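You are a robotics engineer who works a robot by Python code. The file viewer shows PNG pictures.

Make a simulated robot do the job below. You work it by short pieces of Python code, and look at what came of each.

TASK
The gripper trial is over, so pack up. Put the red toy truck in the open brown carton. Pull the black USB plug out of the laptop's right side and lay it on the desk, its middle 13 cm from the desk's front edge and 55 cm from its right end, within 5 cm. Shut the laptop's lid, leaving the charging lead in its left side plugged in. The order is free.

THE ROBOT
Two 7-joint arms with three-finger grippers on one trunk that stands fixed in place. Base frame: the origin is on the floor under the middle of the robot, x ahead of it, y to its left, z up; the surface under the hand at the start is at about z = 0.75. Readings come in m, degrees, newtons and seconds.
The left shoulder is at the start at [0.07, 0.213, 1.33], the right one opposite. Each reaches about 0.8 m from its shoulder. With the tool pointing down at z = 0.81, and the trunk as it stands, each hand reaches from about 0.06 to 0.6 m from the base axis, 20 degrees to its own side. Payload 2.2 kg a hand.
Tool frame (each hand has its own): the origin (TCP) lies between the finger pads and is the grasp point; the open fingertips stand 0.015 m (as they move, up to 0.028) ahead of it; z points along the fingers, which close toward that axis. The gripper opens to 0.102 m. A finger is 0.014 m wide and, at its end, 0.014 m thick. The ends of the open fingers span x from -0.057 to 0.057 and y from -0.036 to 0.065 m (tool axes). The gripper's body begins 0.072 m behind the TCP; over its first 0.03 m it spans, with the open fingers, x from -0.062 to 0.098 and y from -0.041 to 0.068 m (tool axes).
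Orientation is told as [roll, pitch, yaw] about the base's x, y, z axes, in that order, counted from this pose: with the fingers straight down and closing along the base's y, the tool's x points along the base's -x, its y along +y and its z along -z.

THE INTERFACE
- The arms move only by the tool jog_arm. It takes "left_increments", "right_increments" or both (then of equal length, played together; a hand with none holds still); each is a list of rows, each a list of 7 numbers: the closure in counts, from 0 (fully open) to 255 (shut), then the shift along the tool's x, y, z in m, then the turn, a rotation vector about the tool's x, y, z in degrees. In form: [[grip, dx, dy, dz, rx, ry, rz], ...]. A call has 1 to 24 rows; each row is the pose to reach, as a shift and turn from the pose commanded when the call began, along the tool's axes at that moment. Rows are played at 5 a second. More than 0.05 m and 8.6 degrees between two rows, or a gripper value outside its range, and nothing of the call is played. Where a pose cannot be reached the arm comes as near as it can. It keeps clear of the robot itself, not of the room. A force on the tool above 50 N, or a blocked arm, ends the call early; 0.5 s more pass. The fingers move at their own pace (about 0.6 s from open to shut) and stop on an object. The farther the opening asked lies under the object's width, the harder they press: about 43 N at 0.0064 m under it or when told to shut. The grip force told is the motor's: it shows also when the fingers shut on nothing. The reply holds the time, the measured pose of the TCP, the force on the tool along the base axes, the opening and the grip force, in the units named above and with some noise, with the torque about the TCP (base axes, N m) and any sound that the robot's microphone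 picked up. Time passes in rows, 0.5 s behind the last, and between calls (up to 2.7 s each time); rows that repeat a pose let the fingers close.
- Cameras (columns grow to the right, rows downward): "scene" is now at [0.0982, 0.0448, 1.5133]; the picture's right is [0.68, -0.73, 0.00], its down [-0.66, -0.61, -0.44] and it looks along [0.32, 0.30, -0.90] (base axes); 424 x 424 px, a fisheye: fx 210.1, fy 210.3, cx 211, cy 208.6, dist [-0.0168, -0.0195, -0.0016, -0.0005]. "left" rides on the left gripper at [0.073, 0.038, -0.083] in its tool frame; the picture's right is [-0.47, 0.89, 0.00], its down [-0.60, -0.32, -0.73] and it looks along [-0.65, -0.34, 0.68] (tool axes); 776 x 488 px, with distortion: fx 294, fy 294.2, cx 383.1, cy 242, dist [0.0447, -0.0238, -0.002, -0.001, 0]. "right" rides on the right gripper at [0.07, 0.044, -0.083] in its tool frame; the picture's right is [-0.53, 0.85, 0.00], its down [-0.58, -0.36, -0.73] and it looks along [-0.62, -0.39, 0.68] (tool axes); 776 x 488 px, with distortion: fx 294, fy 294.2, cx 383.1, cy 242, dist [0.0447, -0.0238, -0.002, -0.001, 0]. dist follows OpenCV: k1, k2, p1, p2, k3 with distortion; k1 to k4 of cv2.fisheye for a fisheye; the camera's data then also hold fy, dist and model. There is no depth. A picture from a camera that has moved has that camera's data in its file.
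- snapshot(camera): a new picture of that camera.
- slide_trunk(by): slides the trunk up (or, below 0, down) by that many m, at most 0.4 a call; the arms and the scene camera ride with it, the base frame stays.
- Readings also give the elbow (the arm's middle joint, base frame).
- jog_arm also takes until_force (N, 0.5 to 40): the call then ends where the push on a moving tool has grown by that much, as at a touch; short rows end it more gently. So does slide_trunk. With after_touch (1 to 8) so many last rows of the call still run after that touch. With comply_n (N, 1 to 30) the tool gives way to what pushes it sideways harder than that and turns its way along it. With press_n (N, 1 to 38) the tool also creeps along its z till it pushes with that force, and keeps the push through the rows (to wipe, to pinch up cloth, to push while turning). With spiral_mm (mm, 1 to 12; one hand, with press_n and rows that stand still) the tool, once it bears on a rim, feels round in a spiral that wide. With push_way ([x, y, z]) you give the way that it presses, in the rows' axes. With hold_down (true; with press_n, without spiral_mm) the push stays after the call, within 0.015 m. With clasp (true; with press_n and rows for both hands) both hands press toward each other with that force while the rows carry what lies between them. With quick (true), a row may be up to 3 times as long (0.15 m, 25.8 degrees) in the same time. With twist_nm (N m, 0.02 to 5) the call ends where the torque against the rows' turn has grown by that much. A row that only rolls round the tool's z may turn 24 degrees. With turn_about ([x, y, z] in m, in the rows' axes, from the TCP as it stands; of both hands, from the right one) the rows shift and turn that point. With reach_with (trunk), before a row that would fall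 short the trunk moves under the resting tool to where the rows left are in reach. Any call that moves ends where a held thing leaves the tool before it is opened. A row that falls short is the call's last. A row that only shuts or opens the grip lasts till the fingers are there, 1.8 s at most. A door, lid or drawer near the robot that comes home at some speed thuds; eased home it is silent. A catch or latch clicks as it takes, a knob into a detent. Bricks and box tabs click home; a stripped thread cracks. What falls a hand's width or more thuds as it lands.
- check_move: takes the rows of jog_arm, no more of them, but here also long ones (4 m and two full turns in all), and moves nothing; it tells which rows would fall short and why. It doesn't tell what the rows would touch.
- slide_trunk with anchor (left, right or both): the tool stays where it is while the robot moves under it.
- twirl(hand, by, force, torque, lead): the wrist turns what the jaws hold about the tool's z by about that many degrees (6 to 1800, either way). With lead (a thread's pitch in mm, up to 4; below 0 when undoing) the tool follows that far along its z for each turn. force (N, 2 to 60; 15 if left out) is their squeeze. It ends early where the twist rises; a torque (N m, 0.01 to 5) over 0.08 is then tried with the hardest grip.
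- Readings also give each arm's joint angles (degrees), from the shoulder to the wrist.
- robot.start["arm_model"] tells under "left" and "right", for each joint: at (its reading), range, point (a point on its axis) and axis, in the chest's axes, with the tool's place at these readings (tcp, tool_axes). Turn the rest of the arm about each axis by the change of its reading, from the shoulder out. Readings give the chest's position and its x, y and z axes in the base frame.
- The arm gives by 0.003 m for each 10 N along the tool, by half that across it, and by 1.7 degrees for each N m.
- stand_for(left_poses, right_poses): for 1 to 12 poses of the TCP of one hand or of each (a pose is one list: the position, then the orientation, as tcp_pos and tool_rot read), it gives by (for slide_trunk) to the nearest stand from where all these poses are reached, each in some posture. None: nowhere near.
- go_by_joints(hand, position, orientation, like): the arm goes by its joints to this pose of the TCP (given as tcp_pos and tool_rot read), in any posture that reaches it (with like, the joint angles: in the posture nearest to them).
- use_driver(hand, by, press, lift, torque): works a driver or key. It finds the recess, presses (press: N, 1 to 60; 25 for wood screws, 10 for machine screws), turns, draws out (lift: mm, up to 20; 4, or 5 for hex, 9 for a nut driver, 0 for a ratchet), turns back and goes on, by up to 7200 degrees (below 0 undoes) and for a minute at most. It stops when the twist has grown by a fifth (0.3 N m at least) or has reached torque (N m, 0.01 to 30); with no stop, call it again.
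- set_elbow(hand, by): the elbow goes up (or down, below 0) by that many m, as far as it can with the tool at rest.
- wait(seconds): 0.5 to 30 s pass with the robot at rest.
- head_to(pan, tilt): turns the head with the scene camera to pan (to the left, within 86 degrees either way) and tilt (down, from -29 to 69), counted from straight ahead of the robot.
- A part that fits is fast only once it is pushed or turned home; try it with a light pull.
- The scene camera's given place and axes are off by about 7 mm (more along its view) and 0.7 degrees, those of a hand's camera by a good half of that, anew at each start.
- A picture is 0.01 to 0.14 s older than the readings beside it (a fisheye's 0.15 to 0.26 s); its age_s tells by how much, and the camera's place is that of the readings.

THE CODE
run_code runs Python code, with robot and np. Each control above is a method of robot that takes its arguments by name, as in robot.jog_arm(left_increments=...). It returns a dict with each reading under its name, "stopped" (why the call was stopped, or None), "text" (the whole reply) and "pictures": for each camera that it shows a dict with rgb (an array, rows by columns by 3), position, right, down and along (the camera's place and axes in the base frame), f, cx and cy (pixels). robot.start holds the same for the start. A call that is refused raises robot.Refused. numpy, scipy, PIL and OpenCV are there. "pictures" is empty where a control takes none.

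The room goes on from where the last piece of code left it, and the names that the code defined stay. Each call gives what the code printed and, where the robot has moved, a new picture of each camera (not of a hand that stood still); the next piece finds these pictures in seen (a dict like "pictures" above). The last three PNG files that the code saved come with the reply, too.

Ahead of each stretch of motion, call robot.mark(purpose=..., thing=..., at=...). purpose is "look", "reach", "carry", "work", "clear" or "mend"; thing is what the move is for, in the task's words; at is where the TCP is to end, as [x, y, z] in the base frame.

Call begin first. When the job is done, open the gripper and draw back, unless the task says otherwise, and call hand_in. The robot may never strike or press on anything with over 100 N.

Request:
begin()

```text
The code runs in /workdir/runs/start0.
time_s: 0.0
left_tcp_pos: [0.3228, 0.4564, 1.196]
left_tool_rot: [0.0, 0.0, 0.0]
left_force: [0.2, 0.9, 0.1]
left_ft_torque: [0.02, -0.01, -0.02]
left_width: 0.0999
left_gripper_force: 0.1
left_joint angles: [28.6, 111.0, -27.5, 115.3, 107.7, -84.7, 14.6]
left_elbow: [0.0476, 0.5002, 1.424]
right_tcp_pos: [0.4115, 0.0529, 1.229]
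right_tool_rot: [0.0, 0.0, 0.0]
right_force: [-0.3, -0.8, 0.2]
right_ft_torque: [0.01, 0.02, 0.0]
right_width: 0.0999
right_gripper_force: 0.1
right_joint angles: [103.7, 6.7, -84.7, 91.5, -76.2, 96.4, -93.9]
right_elbow: [0.3649, -0.2209, 1.4061]
trunk travel left (down, up): [-0.868, 0.072]
chest position: [-0.0002, 0.0003, 1.3314]
chest axes: [[1.0, 0.0004, 0.0], [-0.0004, 1.0, 0.0], [0.0, 0.0, 1.0]]
head pan, tilt: [42.9, 63.8]
at 0 s; pictures: scene, right, left
```

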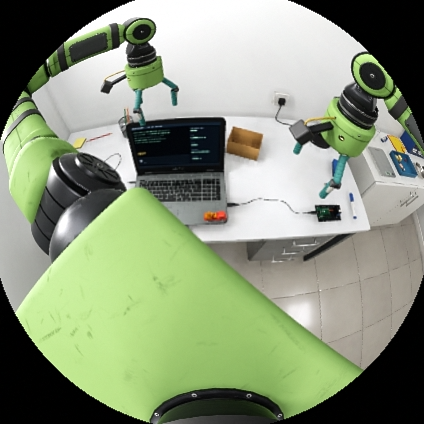

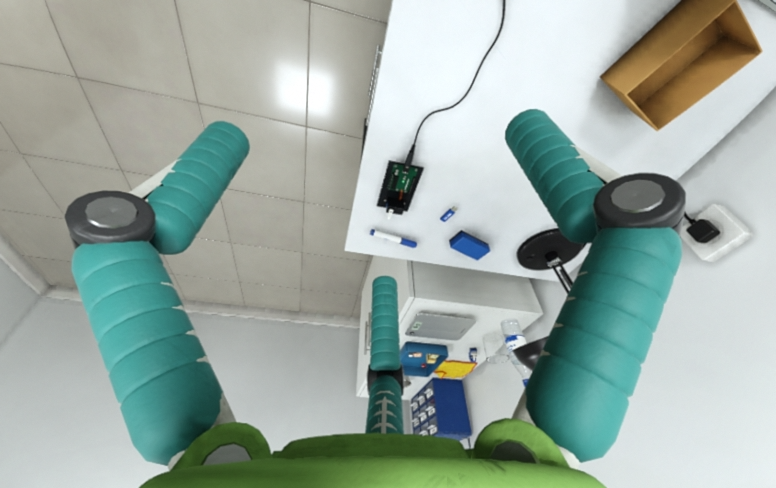

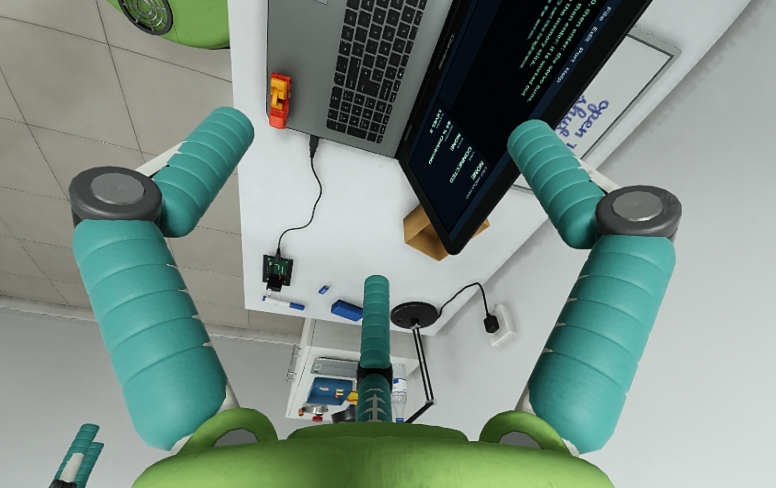

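```python
import cv2, json
from PIL import Image
from scipy.spatial.transform import Rotation as Rot
S=robot.start
print(S.keys())
for k,p in S['pictures'].items():
    print(k,{a:(b if a!='rgb' else b.shape) for a,b in p.items()})
print(S['arm_model'])
def save(p,name,box=None,sc=3):
    im=p['rgb'] if isinstance(p,dict) else p
    if box is not None:
        im=im[box[1]:box[3],box[0]:box[2]]
    im=cv2.resize(im,None,fx=sc,fy=sc,interpolation=cv2.INTER_CUBIC)
    Image.fromarray(im).save(name)
P0=S['pictures']
save(P0['scene'],'s.png',(50,70,400,290),4)
save(P0['left'],'l.png',None,2)
save(P0['right'],'r.png',None,2)
```

```text
dict_keys(['stopped', 'text', 'time_s', 'left_tcp_pos', 'left_tool_rot', 'left_force', 'left_ft_torque', 'left_width', 'left_gripper_force', 'left_joint angles', 'left_elbow', 'right_tcp_pos', 'right_tool_rot', 'right_force', 'right_ft_torque', 'right_width', 'right_gripper_force', 'right_joint angles', 'right_elbow', 'trunk travel left (down, up)', 'chest position', 'chest axes', 'head pan, tilt', 'pictures', 'arm_model'])
scene {'position': array([0.0982, 0.0448, 1.5133]), 'right': array([ 0.6804, -0.7328,  0.    ]), 'down': array([-0.6574, -0.6104, -0.4418]), 'along': array([ 0.3238,  0.3006, -0.8971]), 'f': 210.1, 'cx': 211.0, 'cy': 208.6, 'fy': 210.3, 'dist': array([-0.0168, -0.0195, -0.0016, -0.0005]), 'model': 'fisheye', 'age_s': 0.167, 'rgb': (424, 424, 3)}
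right {'position': array([0.3404, 0.0973, 1.3121]), 'right': array([ 0.5328,  0.8462, -0.    ]), 'down': array([ 0.578 , -0.3639,  0.7304]), 'along': array([ 0.6181, -0.3892, -0.683 ]), 'f': 294.0, 'cx': 383.1, 'cy': 242.0, 'fy': 294.2, 'dist': array([ 0.0447, -0.0238, -0.002 , -0.001 ,  0.    ]), 'model': 'radial', 'age_s': 0.025, 'rgb': (488, 776, 3)}
left {'position': array([0.2513, 0.4948, 1.2767]), 'right': array([4.637e-01, 8.860e-01, 6.000e-04]), 'down': array([ 0.6033, -0.3163,  0.732 ]), 'along': array([ 0.6487, -0.3391, -0.6813]), 'f': 294.0, 'cx': 383.1, 'cy': 242.0, 'fy': 294.2, 'dist': array([ 0.0447, -0.0238, -0.002 , -0.001 ,  0.    ]), 'model': 'radial', 'age_s': 0.03, 'rgb': (488, 776, 3)}
{'left': {'at': [28.57, 110.96, -27.46, 115.31, 107.72, -84.67, 14.61], 'range': [[-66.0, 170.0], [-23.0, 147.0], [-147.0, 147.0], [2.0, 144.0], [-164.0, 164.0], [-115.0, 115.0], [-172.0, 172.0]], 'point': [[0.07, 0.1462, 0.0], [0.07, 0.2133, 0.0], [0.0545, 0.2978, 0.0284], [0.0467, 0.4997, 0.0961], [0.1402, 0.5037, 0.0966], [0.3227, 0.4563, 0.079], [0.3227, 0.4564, 0.024]], 'axis': [[0.0, -1.0, 0.0], [0.8782, 0.0, 0.4783], [0.1711, -0.9338, -0.3141], [-0.0086, 0.3174, -0.9483], [-0.9638, 0.2501, 0.0925], [-0.2513, -0.9679, -0.0008], [-0.0006, -0.0007, 1.0]], 'slides': [False, False, False, False, False, False, False], 'tcp': [0.3228, 0.4565, -0.1345], 'tool_axes': [[-1.0, -0.001, -0.0006], [-0.001, 1.0, 0.0007], [0.0006, 0.0007, -1.0]]}, 'right': {'at': [103.67, 6.71, -84.67, 91.46, -76.16, 96.42, -93.85], 'range': [[-66.0, 170.0], [-23.0, 147.0], [-147.0, 147.0], [2.0, 144.0], [-164.0, 164.0], [-115.0, 115.0], [-172.0, 172.0]], 'point': [[0.07, -0.1462, 0.0], [0.07, -0.2133, 0.0], [0.1573, -0.2238, 0.0212], [0.3637, -0.2201, 0.0742], [0.3974, -0.1344, 0.0909], [0.41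, 0.0533, 0.1121], [0.41, 0.0533, 0.0571]], 'axis': [[0.0, -1.0, 0.0], [0.2363, 0.0, -0.9717], [0.965, -0.1169, 0.2346], [-0.2458, -0.0923, 0.9649], [0.0665, 0.9915, 0.1118], [-0.9978, 0.0669, 0.0001], [-0.0001, 0.0, -1.0]], 'slides': [False, False, False, False, False, False, False], 'tcp': [0.41, 0.0533, -0.1014], 'tool_axes': [[-1.0, -0.0003, 0.0001], [-0.0003, 1.0, 0.0], [-0.0001, 0.0, -1.0]]}}
at 0 s; pictures: s.png, l.png, r.png
```

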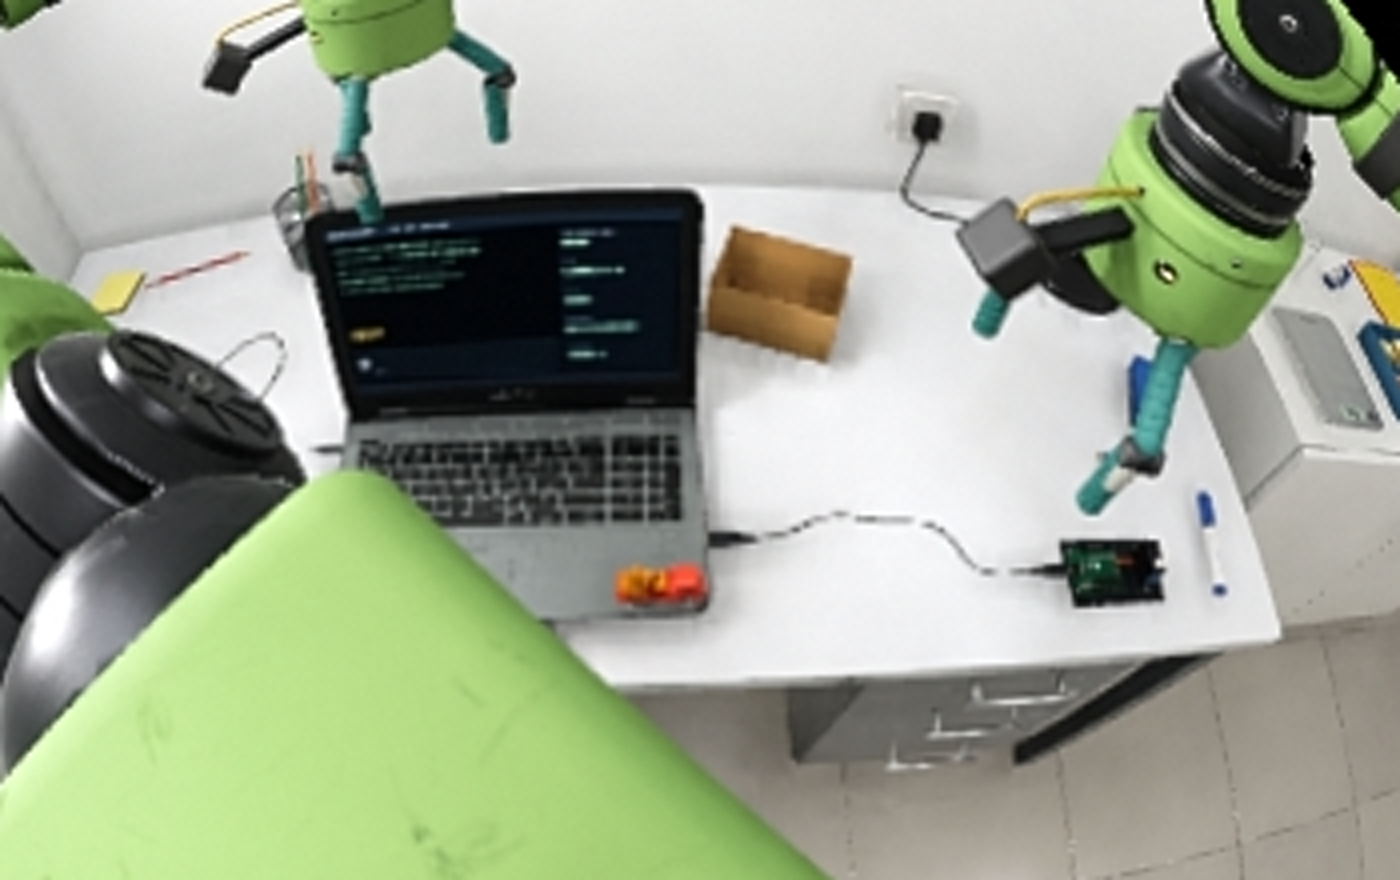

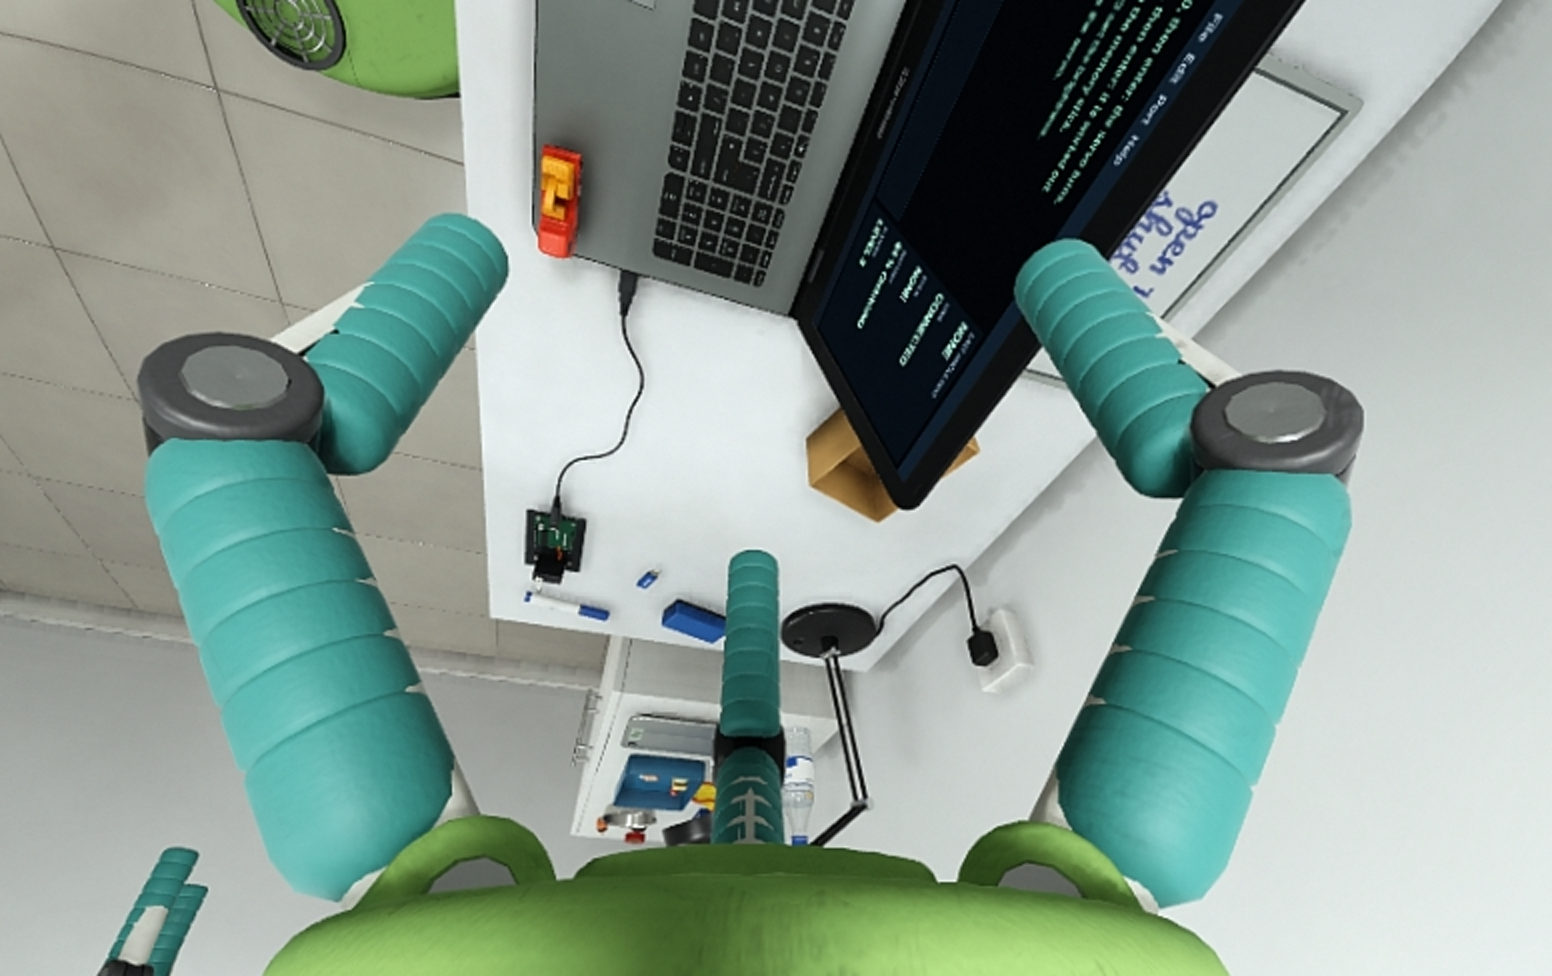

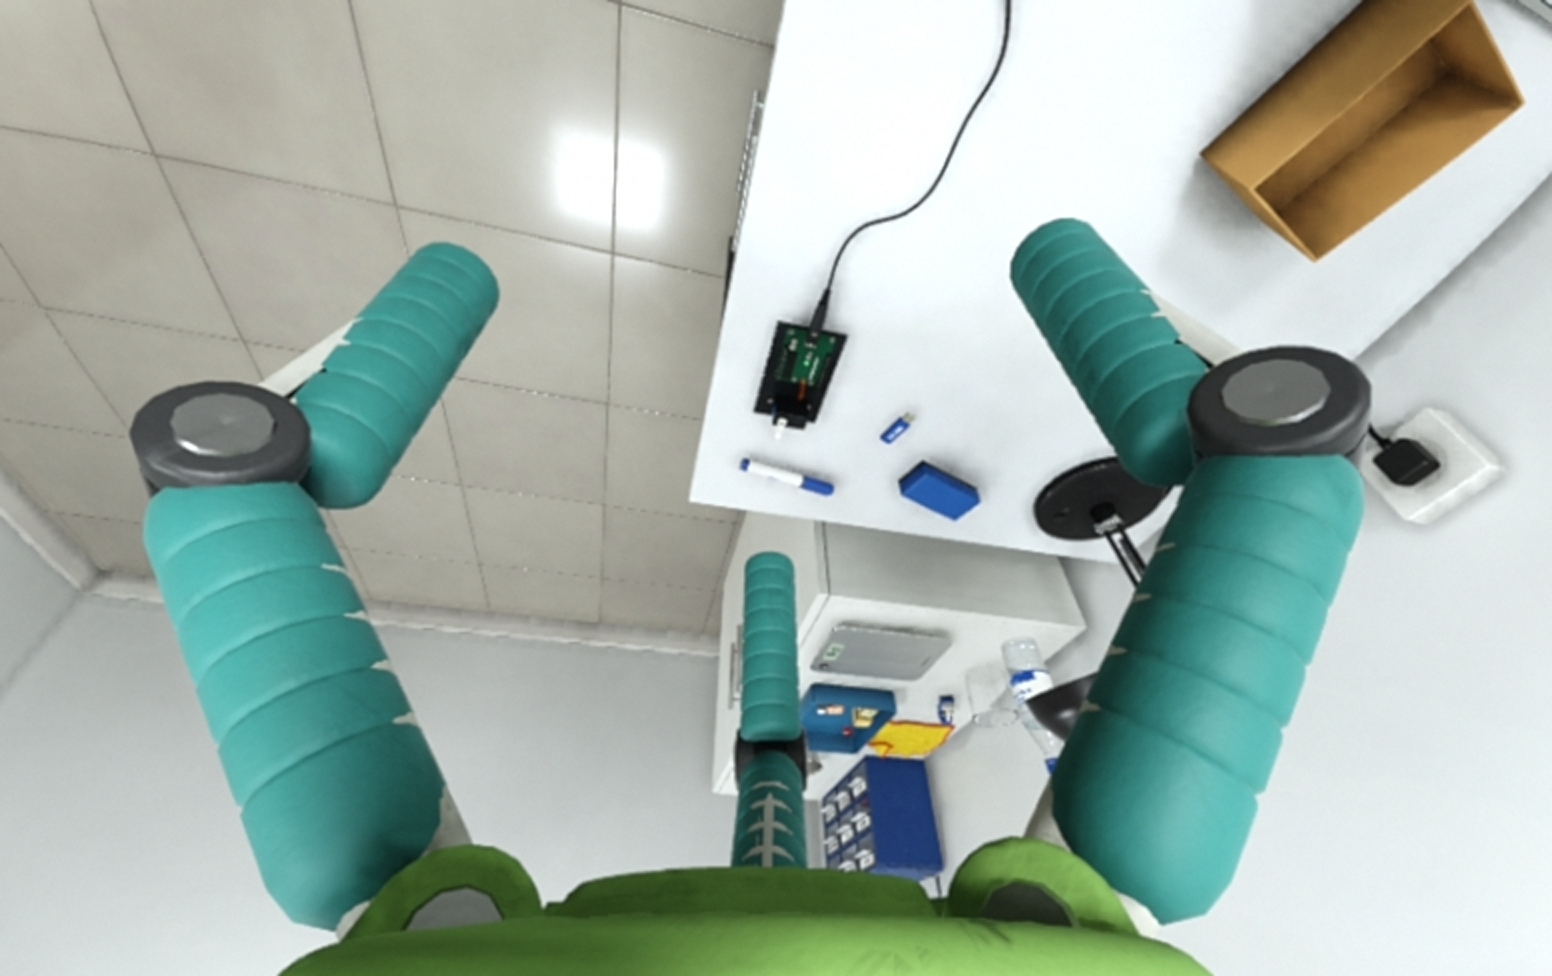

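```python
def Kof(p): return np.array([[p['f'],0,p['cx']],[0,p.get('fy',p['f']),p['cy']],[0,0,1.]])
def Rof(p):
    M=np.array([p['right'],p['down'],p['along']]).T
    u,s,vt=np.linalg.svd(M); return u@vt
def ray(p,uv):
    pts=np.array([[uv]],float)
    if p['model']=='fisheye': n=cv2.fisheye.undistortPoints(pts,Kof(p),np.array(p['dist'],float))[0,0]
    else: n=cv2.undistortPointsIter(pts,Kof(p),np.array(p['dist'],float),None,None,(3,100,1e-9))[0,0]
    d=Rof(p)@np.array([n[0],n[1],1]); return np.array(p['position'],float),d/np.linalg.norm(d)
def onz(p,uv,z):
    o,d=ray(p,uv); return o+d*(z-o[2])/d[2]
def proj(p,X):
    X=np.atleast_2d(np.array(X,float)); c=(X-p['position'])@Rof(p)
    if p['model']=='fisheye': uv,_=cv2.fisheye.projectPoints(c.reshape(-1,1,3),np.zeros(3),np.zeros(3),Kof(p),np.array(p['dist'],float))
    else: uv,_=cv2.projectPoints(c.reshape(-1,1,3),np.zeros(3),np.zeros(3),Kof(p),np.array(p['dist'],float))
    uv=uv.reshape(-1,2)
    bad=c[:,2]<=0.001
    if p['model']!='fisheye': bad|=np.hypot(c[:,0],c[:,1])>1.7*c[:,2]
    uv[bad]=-1e4
    return uv
def tri(obs):
    A=np.zeros((3,3));b=np.zeros(3);rs=[ray(p,uv) for p,uv in obs]
    for o,d in rs:
        M=np.eye(3)-np.outer(d,d);A+=M;b+=M@o
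    X=np.linalg.solve(A,b)
    return X,[round(float(np.linalg.norm(np.cross(X-o,d))),4) for o,d in rs]
np.set_printoptions(precision=4,suppress=True)
sc=lambda x,y:(50+(x+.5)/4-.5,70+(y+.5)/4-.5)
h=lambda x,y:((x+.5)/2-.5,(y+.5)/2-.5)
s,l,r=P0['scene'],P0['left'],P0['right']
print('desk corner',tri([(s,sc(1279,636)),(l,h(491,617)),(r,h(691,500))]))
print('pen end',tri([(s,sc(1219,590)),(l,h(528,597)),(r,h(745,465))]))
print('board plug',tri([(s,sc(1045,571)),(l,h(557,505)),(r,h(823,305))]))
print('usb at laptop',tri([(s,sc(709,540)),(l,h(629,272))]))
print('usb end',tri([(s,sc(755,539)),(l,h(624,317))]))
print('lid TR',tri([(s,sc(697,192)),(l,h(908,508))]))
print('hinge R',tri([(s,sc(695,408)),(l,h(795,318))]))
print('truck',tri([(s,sc(660,583)),(l,h(559,200))]))
print('carton FR top',tri([(s,sc(836,316)),(r,h(1252,190))]))
print('carton BR top',tri([(s,sc(852,256)),(r,h(1315,260)),(l,h(879,521))]))
print('carton BL top',tri([(s,sc(733,227)),(r,h(1523,101))]))
print('carton FR bot',tri([(s,sc(828,361)),(r,h(1201,155)),(l,h(807,437))]))
def ortho(p,z,c,ex,half,res=0.001):
    ex=np.array(ex[:2]);ex=ex/np.linalg.norm(ex);ey=np.array([-ex[1],ex[0]])
    a=np.arange(-half[0],half[0],res);b=np.arange(half[1],-half[1],-res)
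    A,B=np.meshgrid(a,b)
    X=np.stack([c[0]+A*ex[0]+B*ey[0],c[1]+A*ex[1]+B*ey[1],np.full_like(A,z)],-1).reshape(-1,3)
    uv=proj(p,X).astype(np.float32).reshape(A.shape+(2,))
    return cv2.remap(p['rgb'],uv[...,0],uv[...,1],cv2.INTER_CUBIC)
for nm,p,pts in [('l',l,[h(456,0),h(464,160),h(478,390),h(491,617),h(870,671)]),('r',r,[h(785,0),h(740,240),h(691,500),h(1100,562)]),('s',s,[sc(620,686),sc(900,672),sc(1279,636),sc(1195,385)])]:
    print(nm,[onz(p,q,0.75) for q in pts])
```

```text
desk corner (array([ 0.8288, -0.3432,  0.7441]), [0.0033, 0.0047, 0.0053])
pen end (array([ 0.8021, -0.2294,  0.7548]), [0.0031, 0.0029, 0.0051])
board plug (array([ 0.6463, -0.027 ,  0.7607]), [0.0042, 0.0021, 0.0053])
usb at laptop (array([0.4264, 0.261 , 0.7647]), [0.0015, 0.0015])
usb end (array([0.4606, 0.2279, 0.7636]), [0.0024, 0.0024])
lid TR (array([0.5882, 0.4363, 1.0031]), [0.005, 0.005])
hinge R (array([0.536 , 0.3766, 0.7708]), [0.0009, 0.0009])
truck (array([0.3476, 0.2586, 0.7875]), [0.0009, 0.0009])
carton FR top (array([0.663 , 0.2983, 0.8777]), [0.0032, 0.0032])
carton BR top (array([0.7954, 0.3615, 0.8317]), [0.0062, 0.0051, 0.0012])
carton BL top (array([0.7122, 0.4766, 0.8557]), [0.0044, 0.0044])
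carton FR bot (array([0.6994, 0.3153, 0.7548]), [0.0061, 0.0041, 0.0022])
l [array([0.2208, 0.2699, 0.75  ]), array([0.2951, 0.1939, 0.75  ]), array([0.4682, 0.02  , 0.75  ]), array([ 0.8293, -0.3398,  0.75  ]), array([1.3293, 0.1624, 0.75  ])]
r [array([0.4155, 0.0662, 0.75  ]), array([ 0.544 , -0.0612,  0.75  ]), array([ 0.8187, -0.3326,  0.75  ]), array([1.2906, 0.1337, 0.75  ])]
s [array([0.2565, 0.2248, 0.75  ]), array([0.4509, 0.0304, 0.75  ]), array([ 0.8223, -0.3434,  0.75  ]), array([ 1.092 , -0.0817,  0.75  ])]
at 0 s; pictures: none, as the robot has not moved
```

```python
E=np.array([0.7050,-0.7092,0]);E/=np.linalg.norm(E);N=np.array([-E[1],E[0],0]);Z=np.array([0,0,1.])
C0=np.array([0.825,-0.339,0])
def D(X): X=np.array(X);return np.array([(X-C0)@E,(X-C0)@N,X[2]])
def W(e,n,z): return C0+e*E+n*N+z*Z
def avg(cam,n=6):
    ps=[robot.snapshot(camera=cam)['pictures'][cam] for i in range(n)]
    p=dict(ps[-1]);p['rgb']=np.mean([q['rgb'].astype(float) for q in ps],0).round().astype(np.uint8)
    for k in('position','right','down','along'): p[k]=np.mean([q[k] for q in ps],0)
    return p
sA,lA,rA=avg('scene'),avg('left'),avg('right')
print(lA['position'],l['position'])
save(lA,'l.png',(240,50,360,190),8)
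save(sA,'s.png',(190,110,280,240),9)
save(rA,'r.png',(580,0,776,150),6)
```

```text
[0.2513 0.4948 1.2767] [0.2513 0.4948 1.2767]
at 0 s; pictures: l.png, s.png, r.png
```

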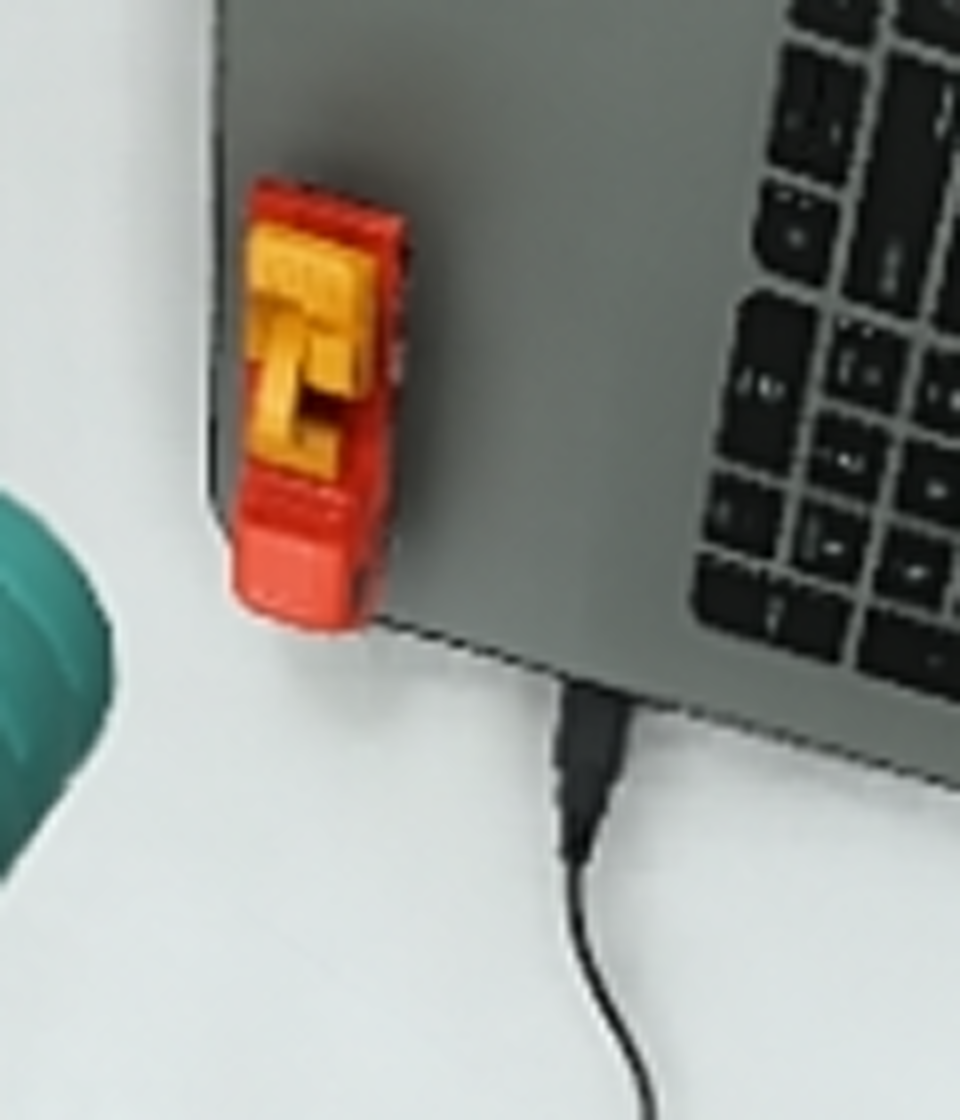

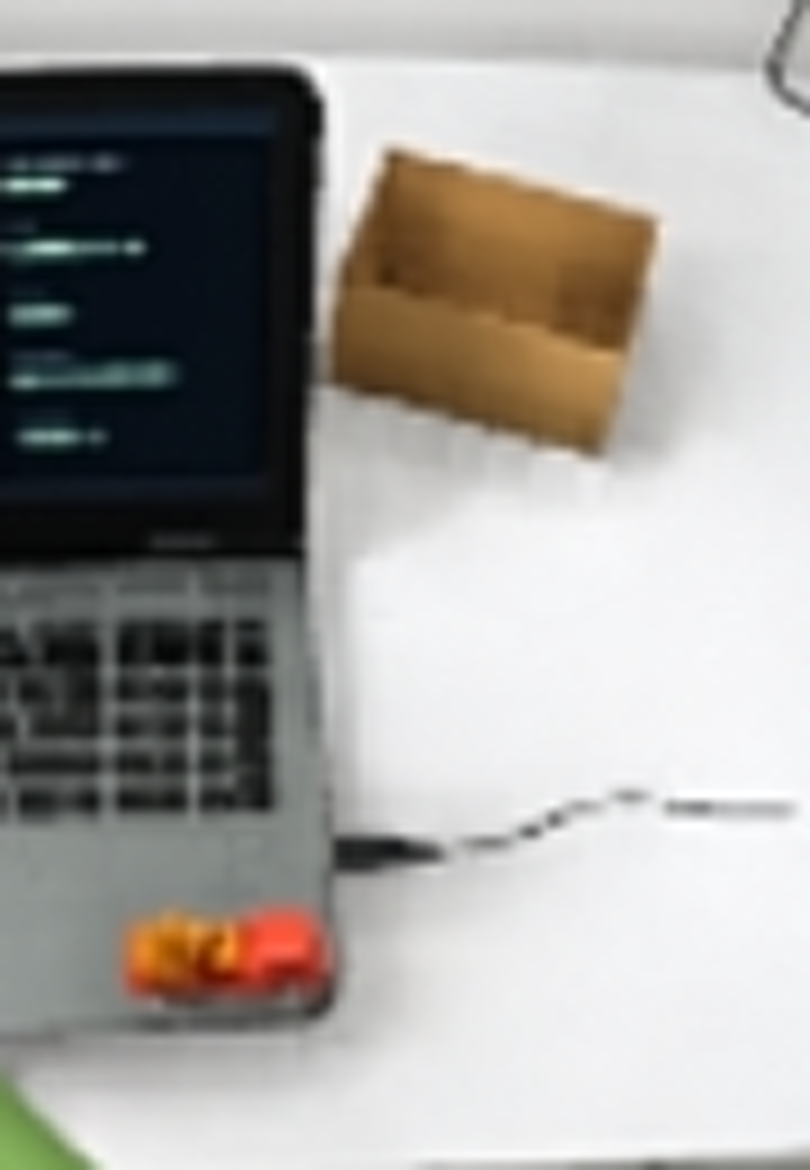

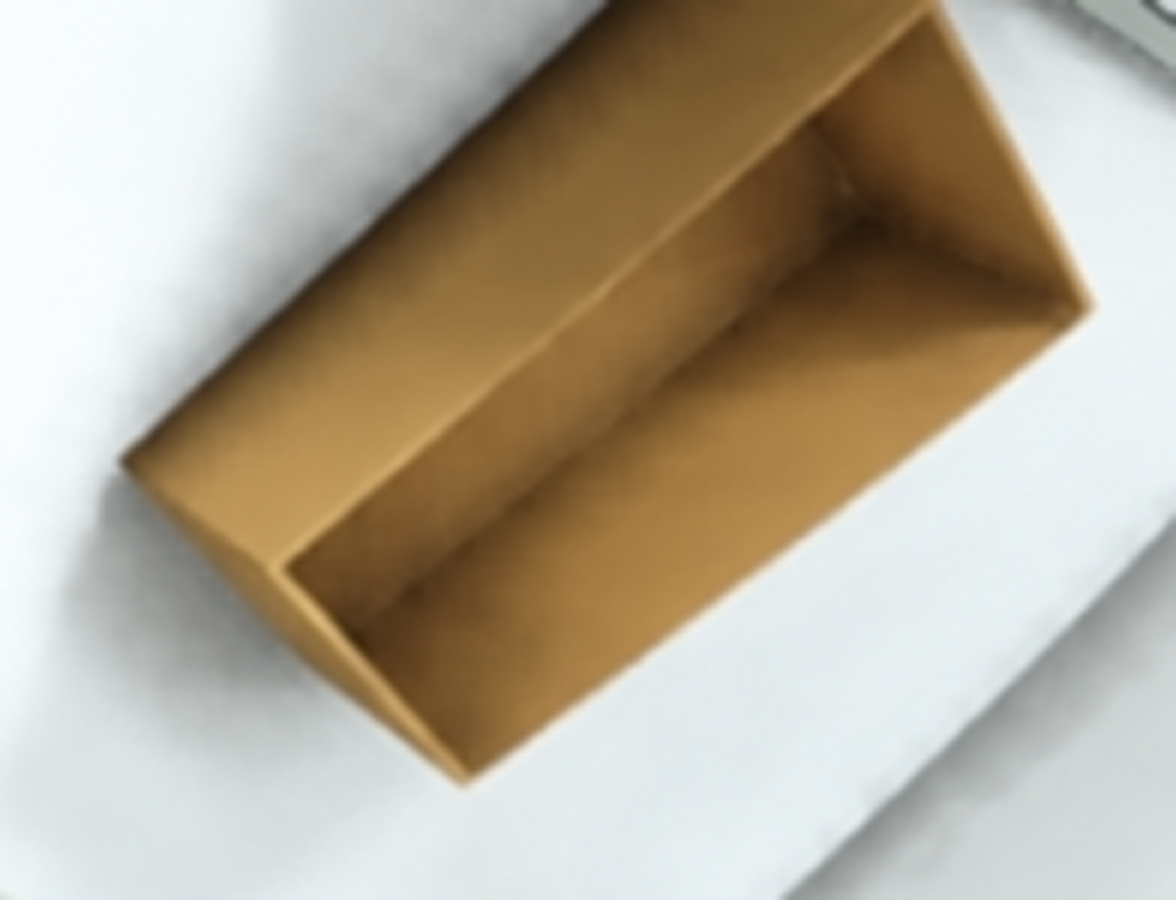

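```python
def cr(x0,y0,k): return lambda x,y:(x0+(x+.5)/k-.5,y0+(y+.5)/k-.5)
cl,cs,crr=cr(240,50,8),cr(190,110,9),cr(580,0,6)
for nm,o in dict(FRt=[(sA,cs(622,352)),(rA,crr(272,567))],BRt=[(sA,cs(660,217)),(rA,crr(467,789)),(lA,h(879,521))],BLt=[(sA,cs(388,148)),(rA,crr(1097,308)),(lA,h(979,451))],FLt=[(sA,cs(340,286)),(rA,crr(935,-5))],FRb=[(sA,cs(603,458)),(rA,crr(118,461)),(lA,h(807,437))]).items():
    X,e=tri(o);print(nm,X,D(X),e)
for z in (0.82,0.83,0.84):
    print(z,[D(onz(rA,crr(*q),z)) for q in [(272,567),(467,789),(1097,308),(935,-5)]])
print(D(onz(rA,crr(118,461),0.75)))
print('truck')
for q,z in [((255,178),.783),((408,215),.783),((235,595),.80),((350,628),.80),((238,520),.80),((352,545),.80)]:
    X=onz(lA,cl(*q),z);print(X,D(X))
X,e=tri([(lA,cl(293,575)),(sA,cs(283,932))]);print('cab',X,D(X),e)
X,e=tri([(lA,cl(330,197)),(sA,cs(126,962))]);print('tail',X,D(X),e)
print('plug')
for q in [(562,678),(635,695),(555,765),(620,775),(562,858),(590,862)]:
    X=onz(lA,cl(*q),0.763);print(X,D(X))
print('laptop')
for q in [cl(218,0),cl(213,490),cl(400,622),cl(950,785),h(795,318),h(910,0)]:
    X=onz(lA,q,0.77);print(X,D(X))
for q in [sc(345,425),sc(695,408),sc(707,610),sc(545,620),sc(340,449),sc(315,449)]:
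    X=onz(sA,q,0.77);print(X,D(X))
for q in [sc(305,218),sc(697,192)]:
    X=onz(sA,q,1.0);print(X,D(X))
c=W(-0.7,0.3,0)
Image.fromarray(ortho(sA,0.76,c,E,(0.75,0.45))).save('s.png')
Image.fromarray(ortho(lA,0.77,c,E,(0.4,0.35),0.0006)).save('l.png')
```

```text
FRt [0.6567 0.2949 0.8843] [-0.5682  0.3275  0.8843] [0.0037, 0.0037]
BRt [0.7975 0.3613 0.8309] [-0.516   0.4742  0.8309] [0.0058, 0.0039, 0.0019]
BLt [0.7299 0.4929 0.8363] [-0.657   0.5191  0.8363] [0.0054, 0.004, 0.0015]
FLt [0.6157 0.4292 0.8613] [-0.6924  0.3931  0.8613] [0.0019, 0.0019]
FRb [0.699  0.3147 0.7529] [-0.5524  0.3715  0.7529] [0.0053, 0.0047, 0.0011]
0.82 [array([-0.5545,  0.3771,  0.82  ]), array([-0.5157,  0.4808,  0.82  ]), array([-0.6586,  0.5321,  0.82  ]), array([-0.6958,  0.4296,  0.82  ])]
0.83 [array([-0.5565,  0.3687,  0.83  ]), array([-0.5185,  0.4703,  0.83  ]), array([-0.6584,  0.5206,  0.83  ]), array([-0.6949,  0.4202,  0.83  ])]
0.84 [array([-0.5585,  0.3603,  0.84  ]), array([-0.5212,  0.4598,  0.84  ]), array([-0.6583,  0.509 ,  0.84  ]), array([-0.694 ,  0.4107,  0.84  ])]
[-0.5555  0.3693  0.75  ]
truck
[0.3116 0.2743 0.783 ] [-0.7969  0.0683  0.783 ]
[0.3295 0.2956 0.783 ] [-0.7994  0.096   0.783 ]
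[0.3656 0.2232 0.8   ] [-0.7226  0.0705  0.8   ]
[0.3816 0.2393 0.8   ] [-0.7227  0.0933  0.8   ]
[0.3543 0.2348 0.8   ] [-0.7387  0.0707  0.8   ]
[0.3685 0.2516 0.8   ] [-0.7407  0.0927  0.8   ]
cab [0.3651 0.2413 0.808 ] [-0.7357  0.0829  0.808 ] [0.0007, 0.0007]
tail [0.3186 0.2864 0.7862] [-0.8006  0.0817  0.7862] [0.0014, 0.0014]
plug
[0.4227 0.2543 0.763 ] [-0.7044  0.133   0.763 ]
[0.4336 0.2666 0.763 ] [-0.7054  0.1494  0.763 ]
[0.439  0.2394 0.763 ] [-0.6823  0.134   0.763 ]
[0.448  0.2514 0.763 ] [-0.6845  0.1489  0.763 ]
[0.4592 0.2255 0.763 ] [-0.6582  0.1386  0.763 ]
[0.4632 0.2309 0.763 ] [-0.6592  0.1452  0.763 ]
laptop
[0.288  0.2835 0.77  ] [-0.82   0.058  0.77 ]
[0.3537 0.2183 0.77  ] [-0.7275  0.0586  0.77  ]
[0.3938 0.234  0.77  ] [-0.7104  0.0981  0.77  ]
[0.4828 0.3216 0.77  ] [-0.7098  0.2231  0.77  ]
[0.5375 0.3763 0.77  ] [-0.71    0.3004  0.77  ]
[0.3608 0.5455 0.77  ] [-0.9545  0.2944  0.77  ]
[0.2557 0.6563 0.77  ] [-1.1072  0.2979  0.77  ]
[0.5353 0.3768 0.77  ] [-0.7118  0.2992  0.77  ]
[0.3643 0.2114 0.77  ] [-0.7151  0.0613  0.77  ]
[0.251  0.3179 0.77  ] [-0.8705  0.056   0.77  ]
[0.232  0.6337 0.77  ] [-1.1079  0.2652  0.77  ]
[0.2116 0.6576 0.77  ] [-1.1392  0.2675  0.77  ]
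[0.3274 0.7211 1.    ] [-1.1026  0.3945  1.    ]
[0.5982 0.4424 1.    ] [-0.7141  0.39    1.    ]
at 0 s; pictures: s.png, l.png
```

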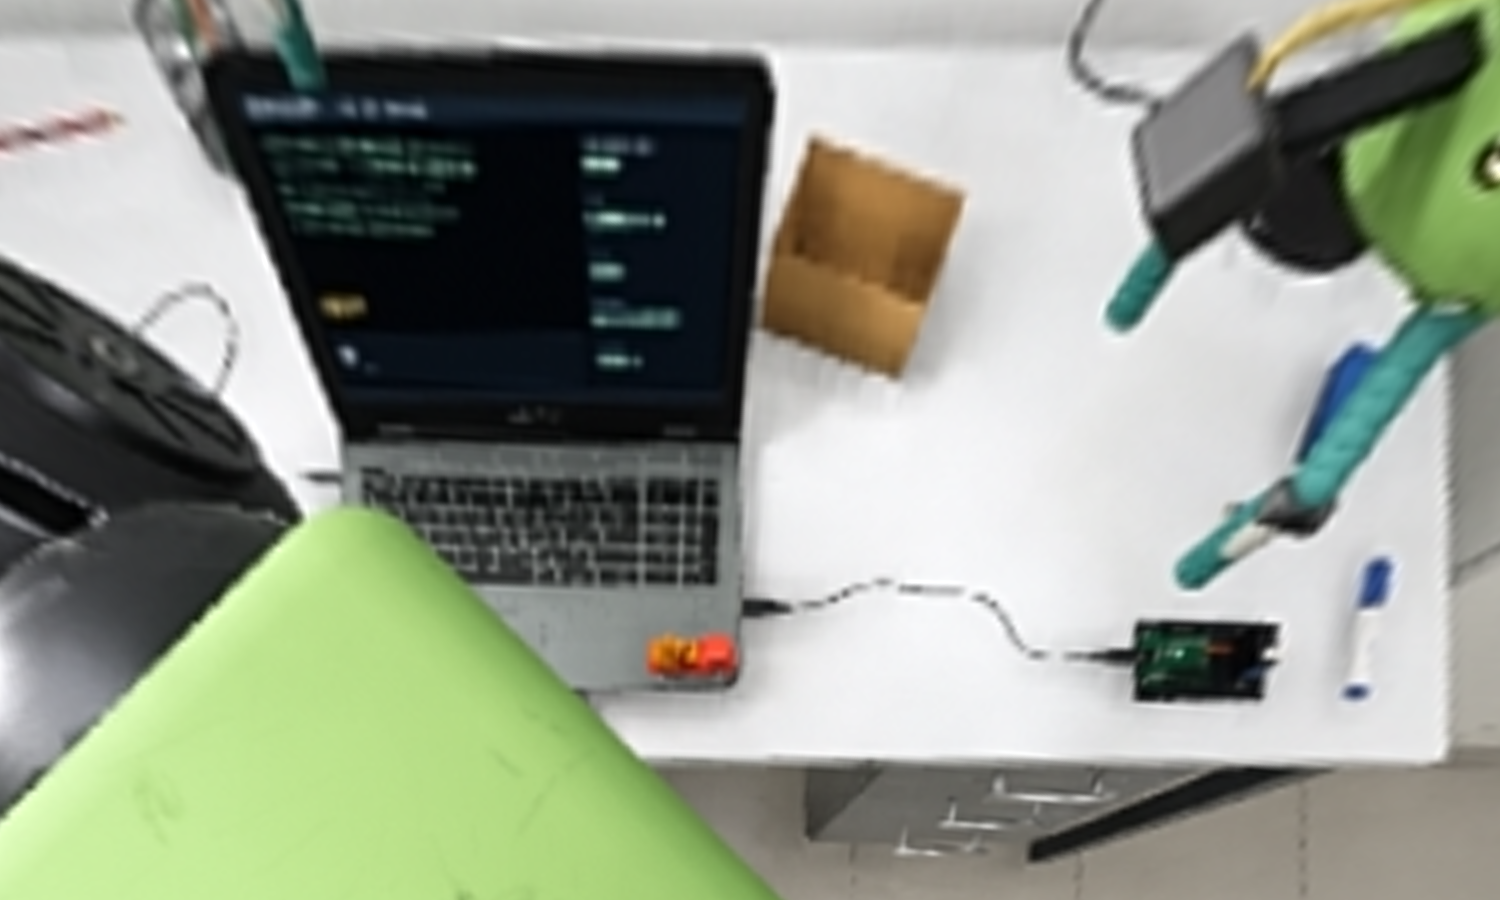

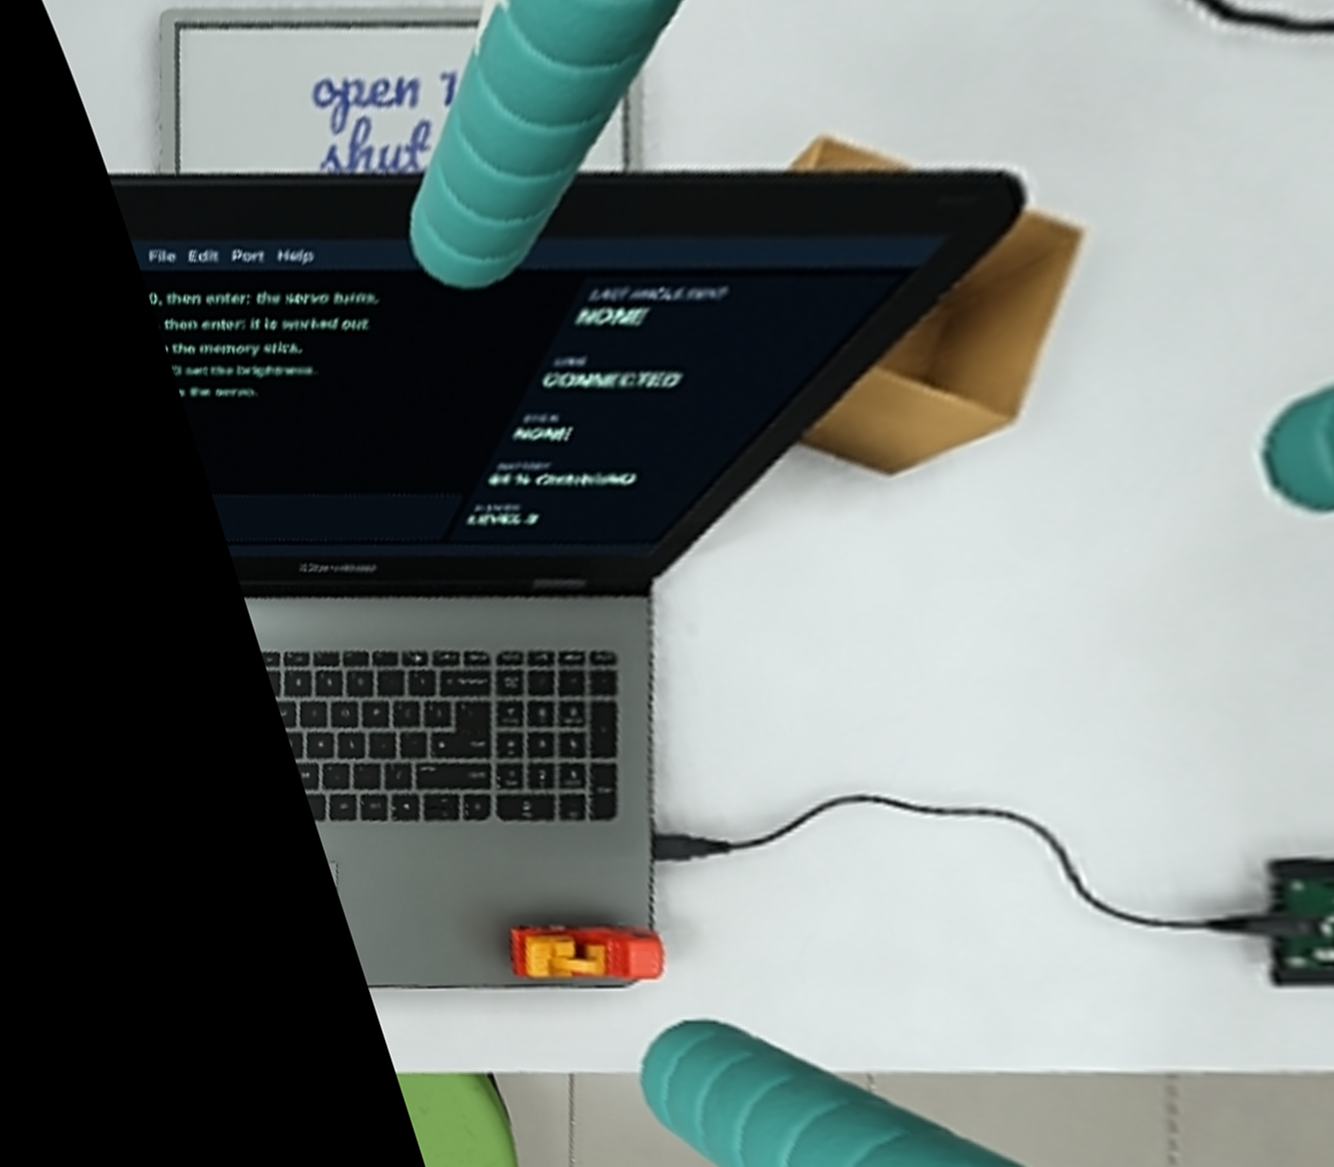

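```python
R0=np.diag([-1.,1,-1])
def Rtool(rpy): return Rot.from_euler('xyz',rpy,degrees=True).as_matrix()@R0
def rpy_of(R): return Rot.from_matrix(R@R0.T).as_euler('xyz',degrees=True)
pL=np.array(S['left_tcp_pos']);pR=np.array(S['right_tcp_pos'])
def fplane(p,uv,tcp,R,ang,off=0):
    o,d=ray(p,uv);o=R.T@(o-tcp);d=R.T@d
    a=np.radians(ang);rad=np.array([np.cos(a),np.sin(a),0]);n=np.array([-np.sin(a),np.cos(a),0])
    off=off*np.sign(o@n)
    X=o+d*(off-o@n)/(d@n);return np.array([X@rad,X[2]])
for nm,q,off in [('tip',(1060,275),0),('tipend',(1045,245),0),('dist base',(1165,460),0),('knuckle cap',(1275,412),0.009),('kn out',(1362,420),0.007),('kn in',(1192,425),0.007),('prox top',(1270,500),0),('prox bot',(1140,830),0),('pivot',(1040,885),0.009)]:
    print(nm,fplane(lA,h(*q),pL,R0,90,off))
for nm,q,off in [('tip',(462,250),0),('tipend',(480,220),0),('dist base',(350,435),0),('knuckle cap',(236,376),0.009),('kn out',(139,385),0.007),('kn in',(323,395),0.007),('prox top',(235,470),0),('prox bot',(355,810),0),('pivot',(480,875),0.009)]:
    print(nm,fplane(lA,h(*q),pL,R0,-30,off))
save(sA,'s.png',(270,40,424,210),7)
save(sA,'s2.png',(0,0,200,150),7)
```

```text
tip [0.0608 0.02  ]
tipend [0.0615 0.031 ]
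dist base [ 0.0587 -0.0264]
knuckle cap [ 0.0675 -0.0312]
kn out [ 0.0739 -0.034 ]
kn in [ 0.0611 -0.0279]
prox top [ 0.0654 -0.0359]
prox bot [ 0.0402 -0.0664]
pivot [ 0.0312 -0.0714]
tip [0.0614 0.0197]
tipend [0.0619 0.031 ]
dist base [ 0.0592 -0.0265]
knuckle cap [ 0.0681 -0.0313]
kn out [ 0.0741 -0.0348]
kn in [ 0.0618 -0.0279]
prox top [ 0.0659 -0.036 ]
prox bot [ 0.0421 -0.0656]
pivot [ 0.0319 -0.071 ]
at 0 s; pictures: s.png, s2.png
```

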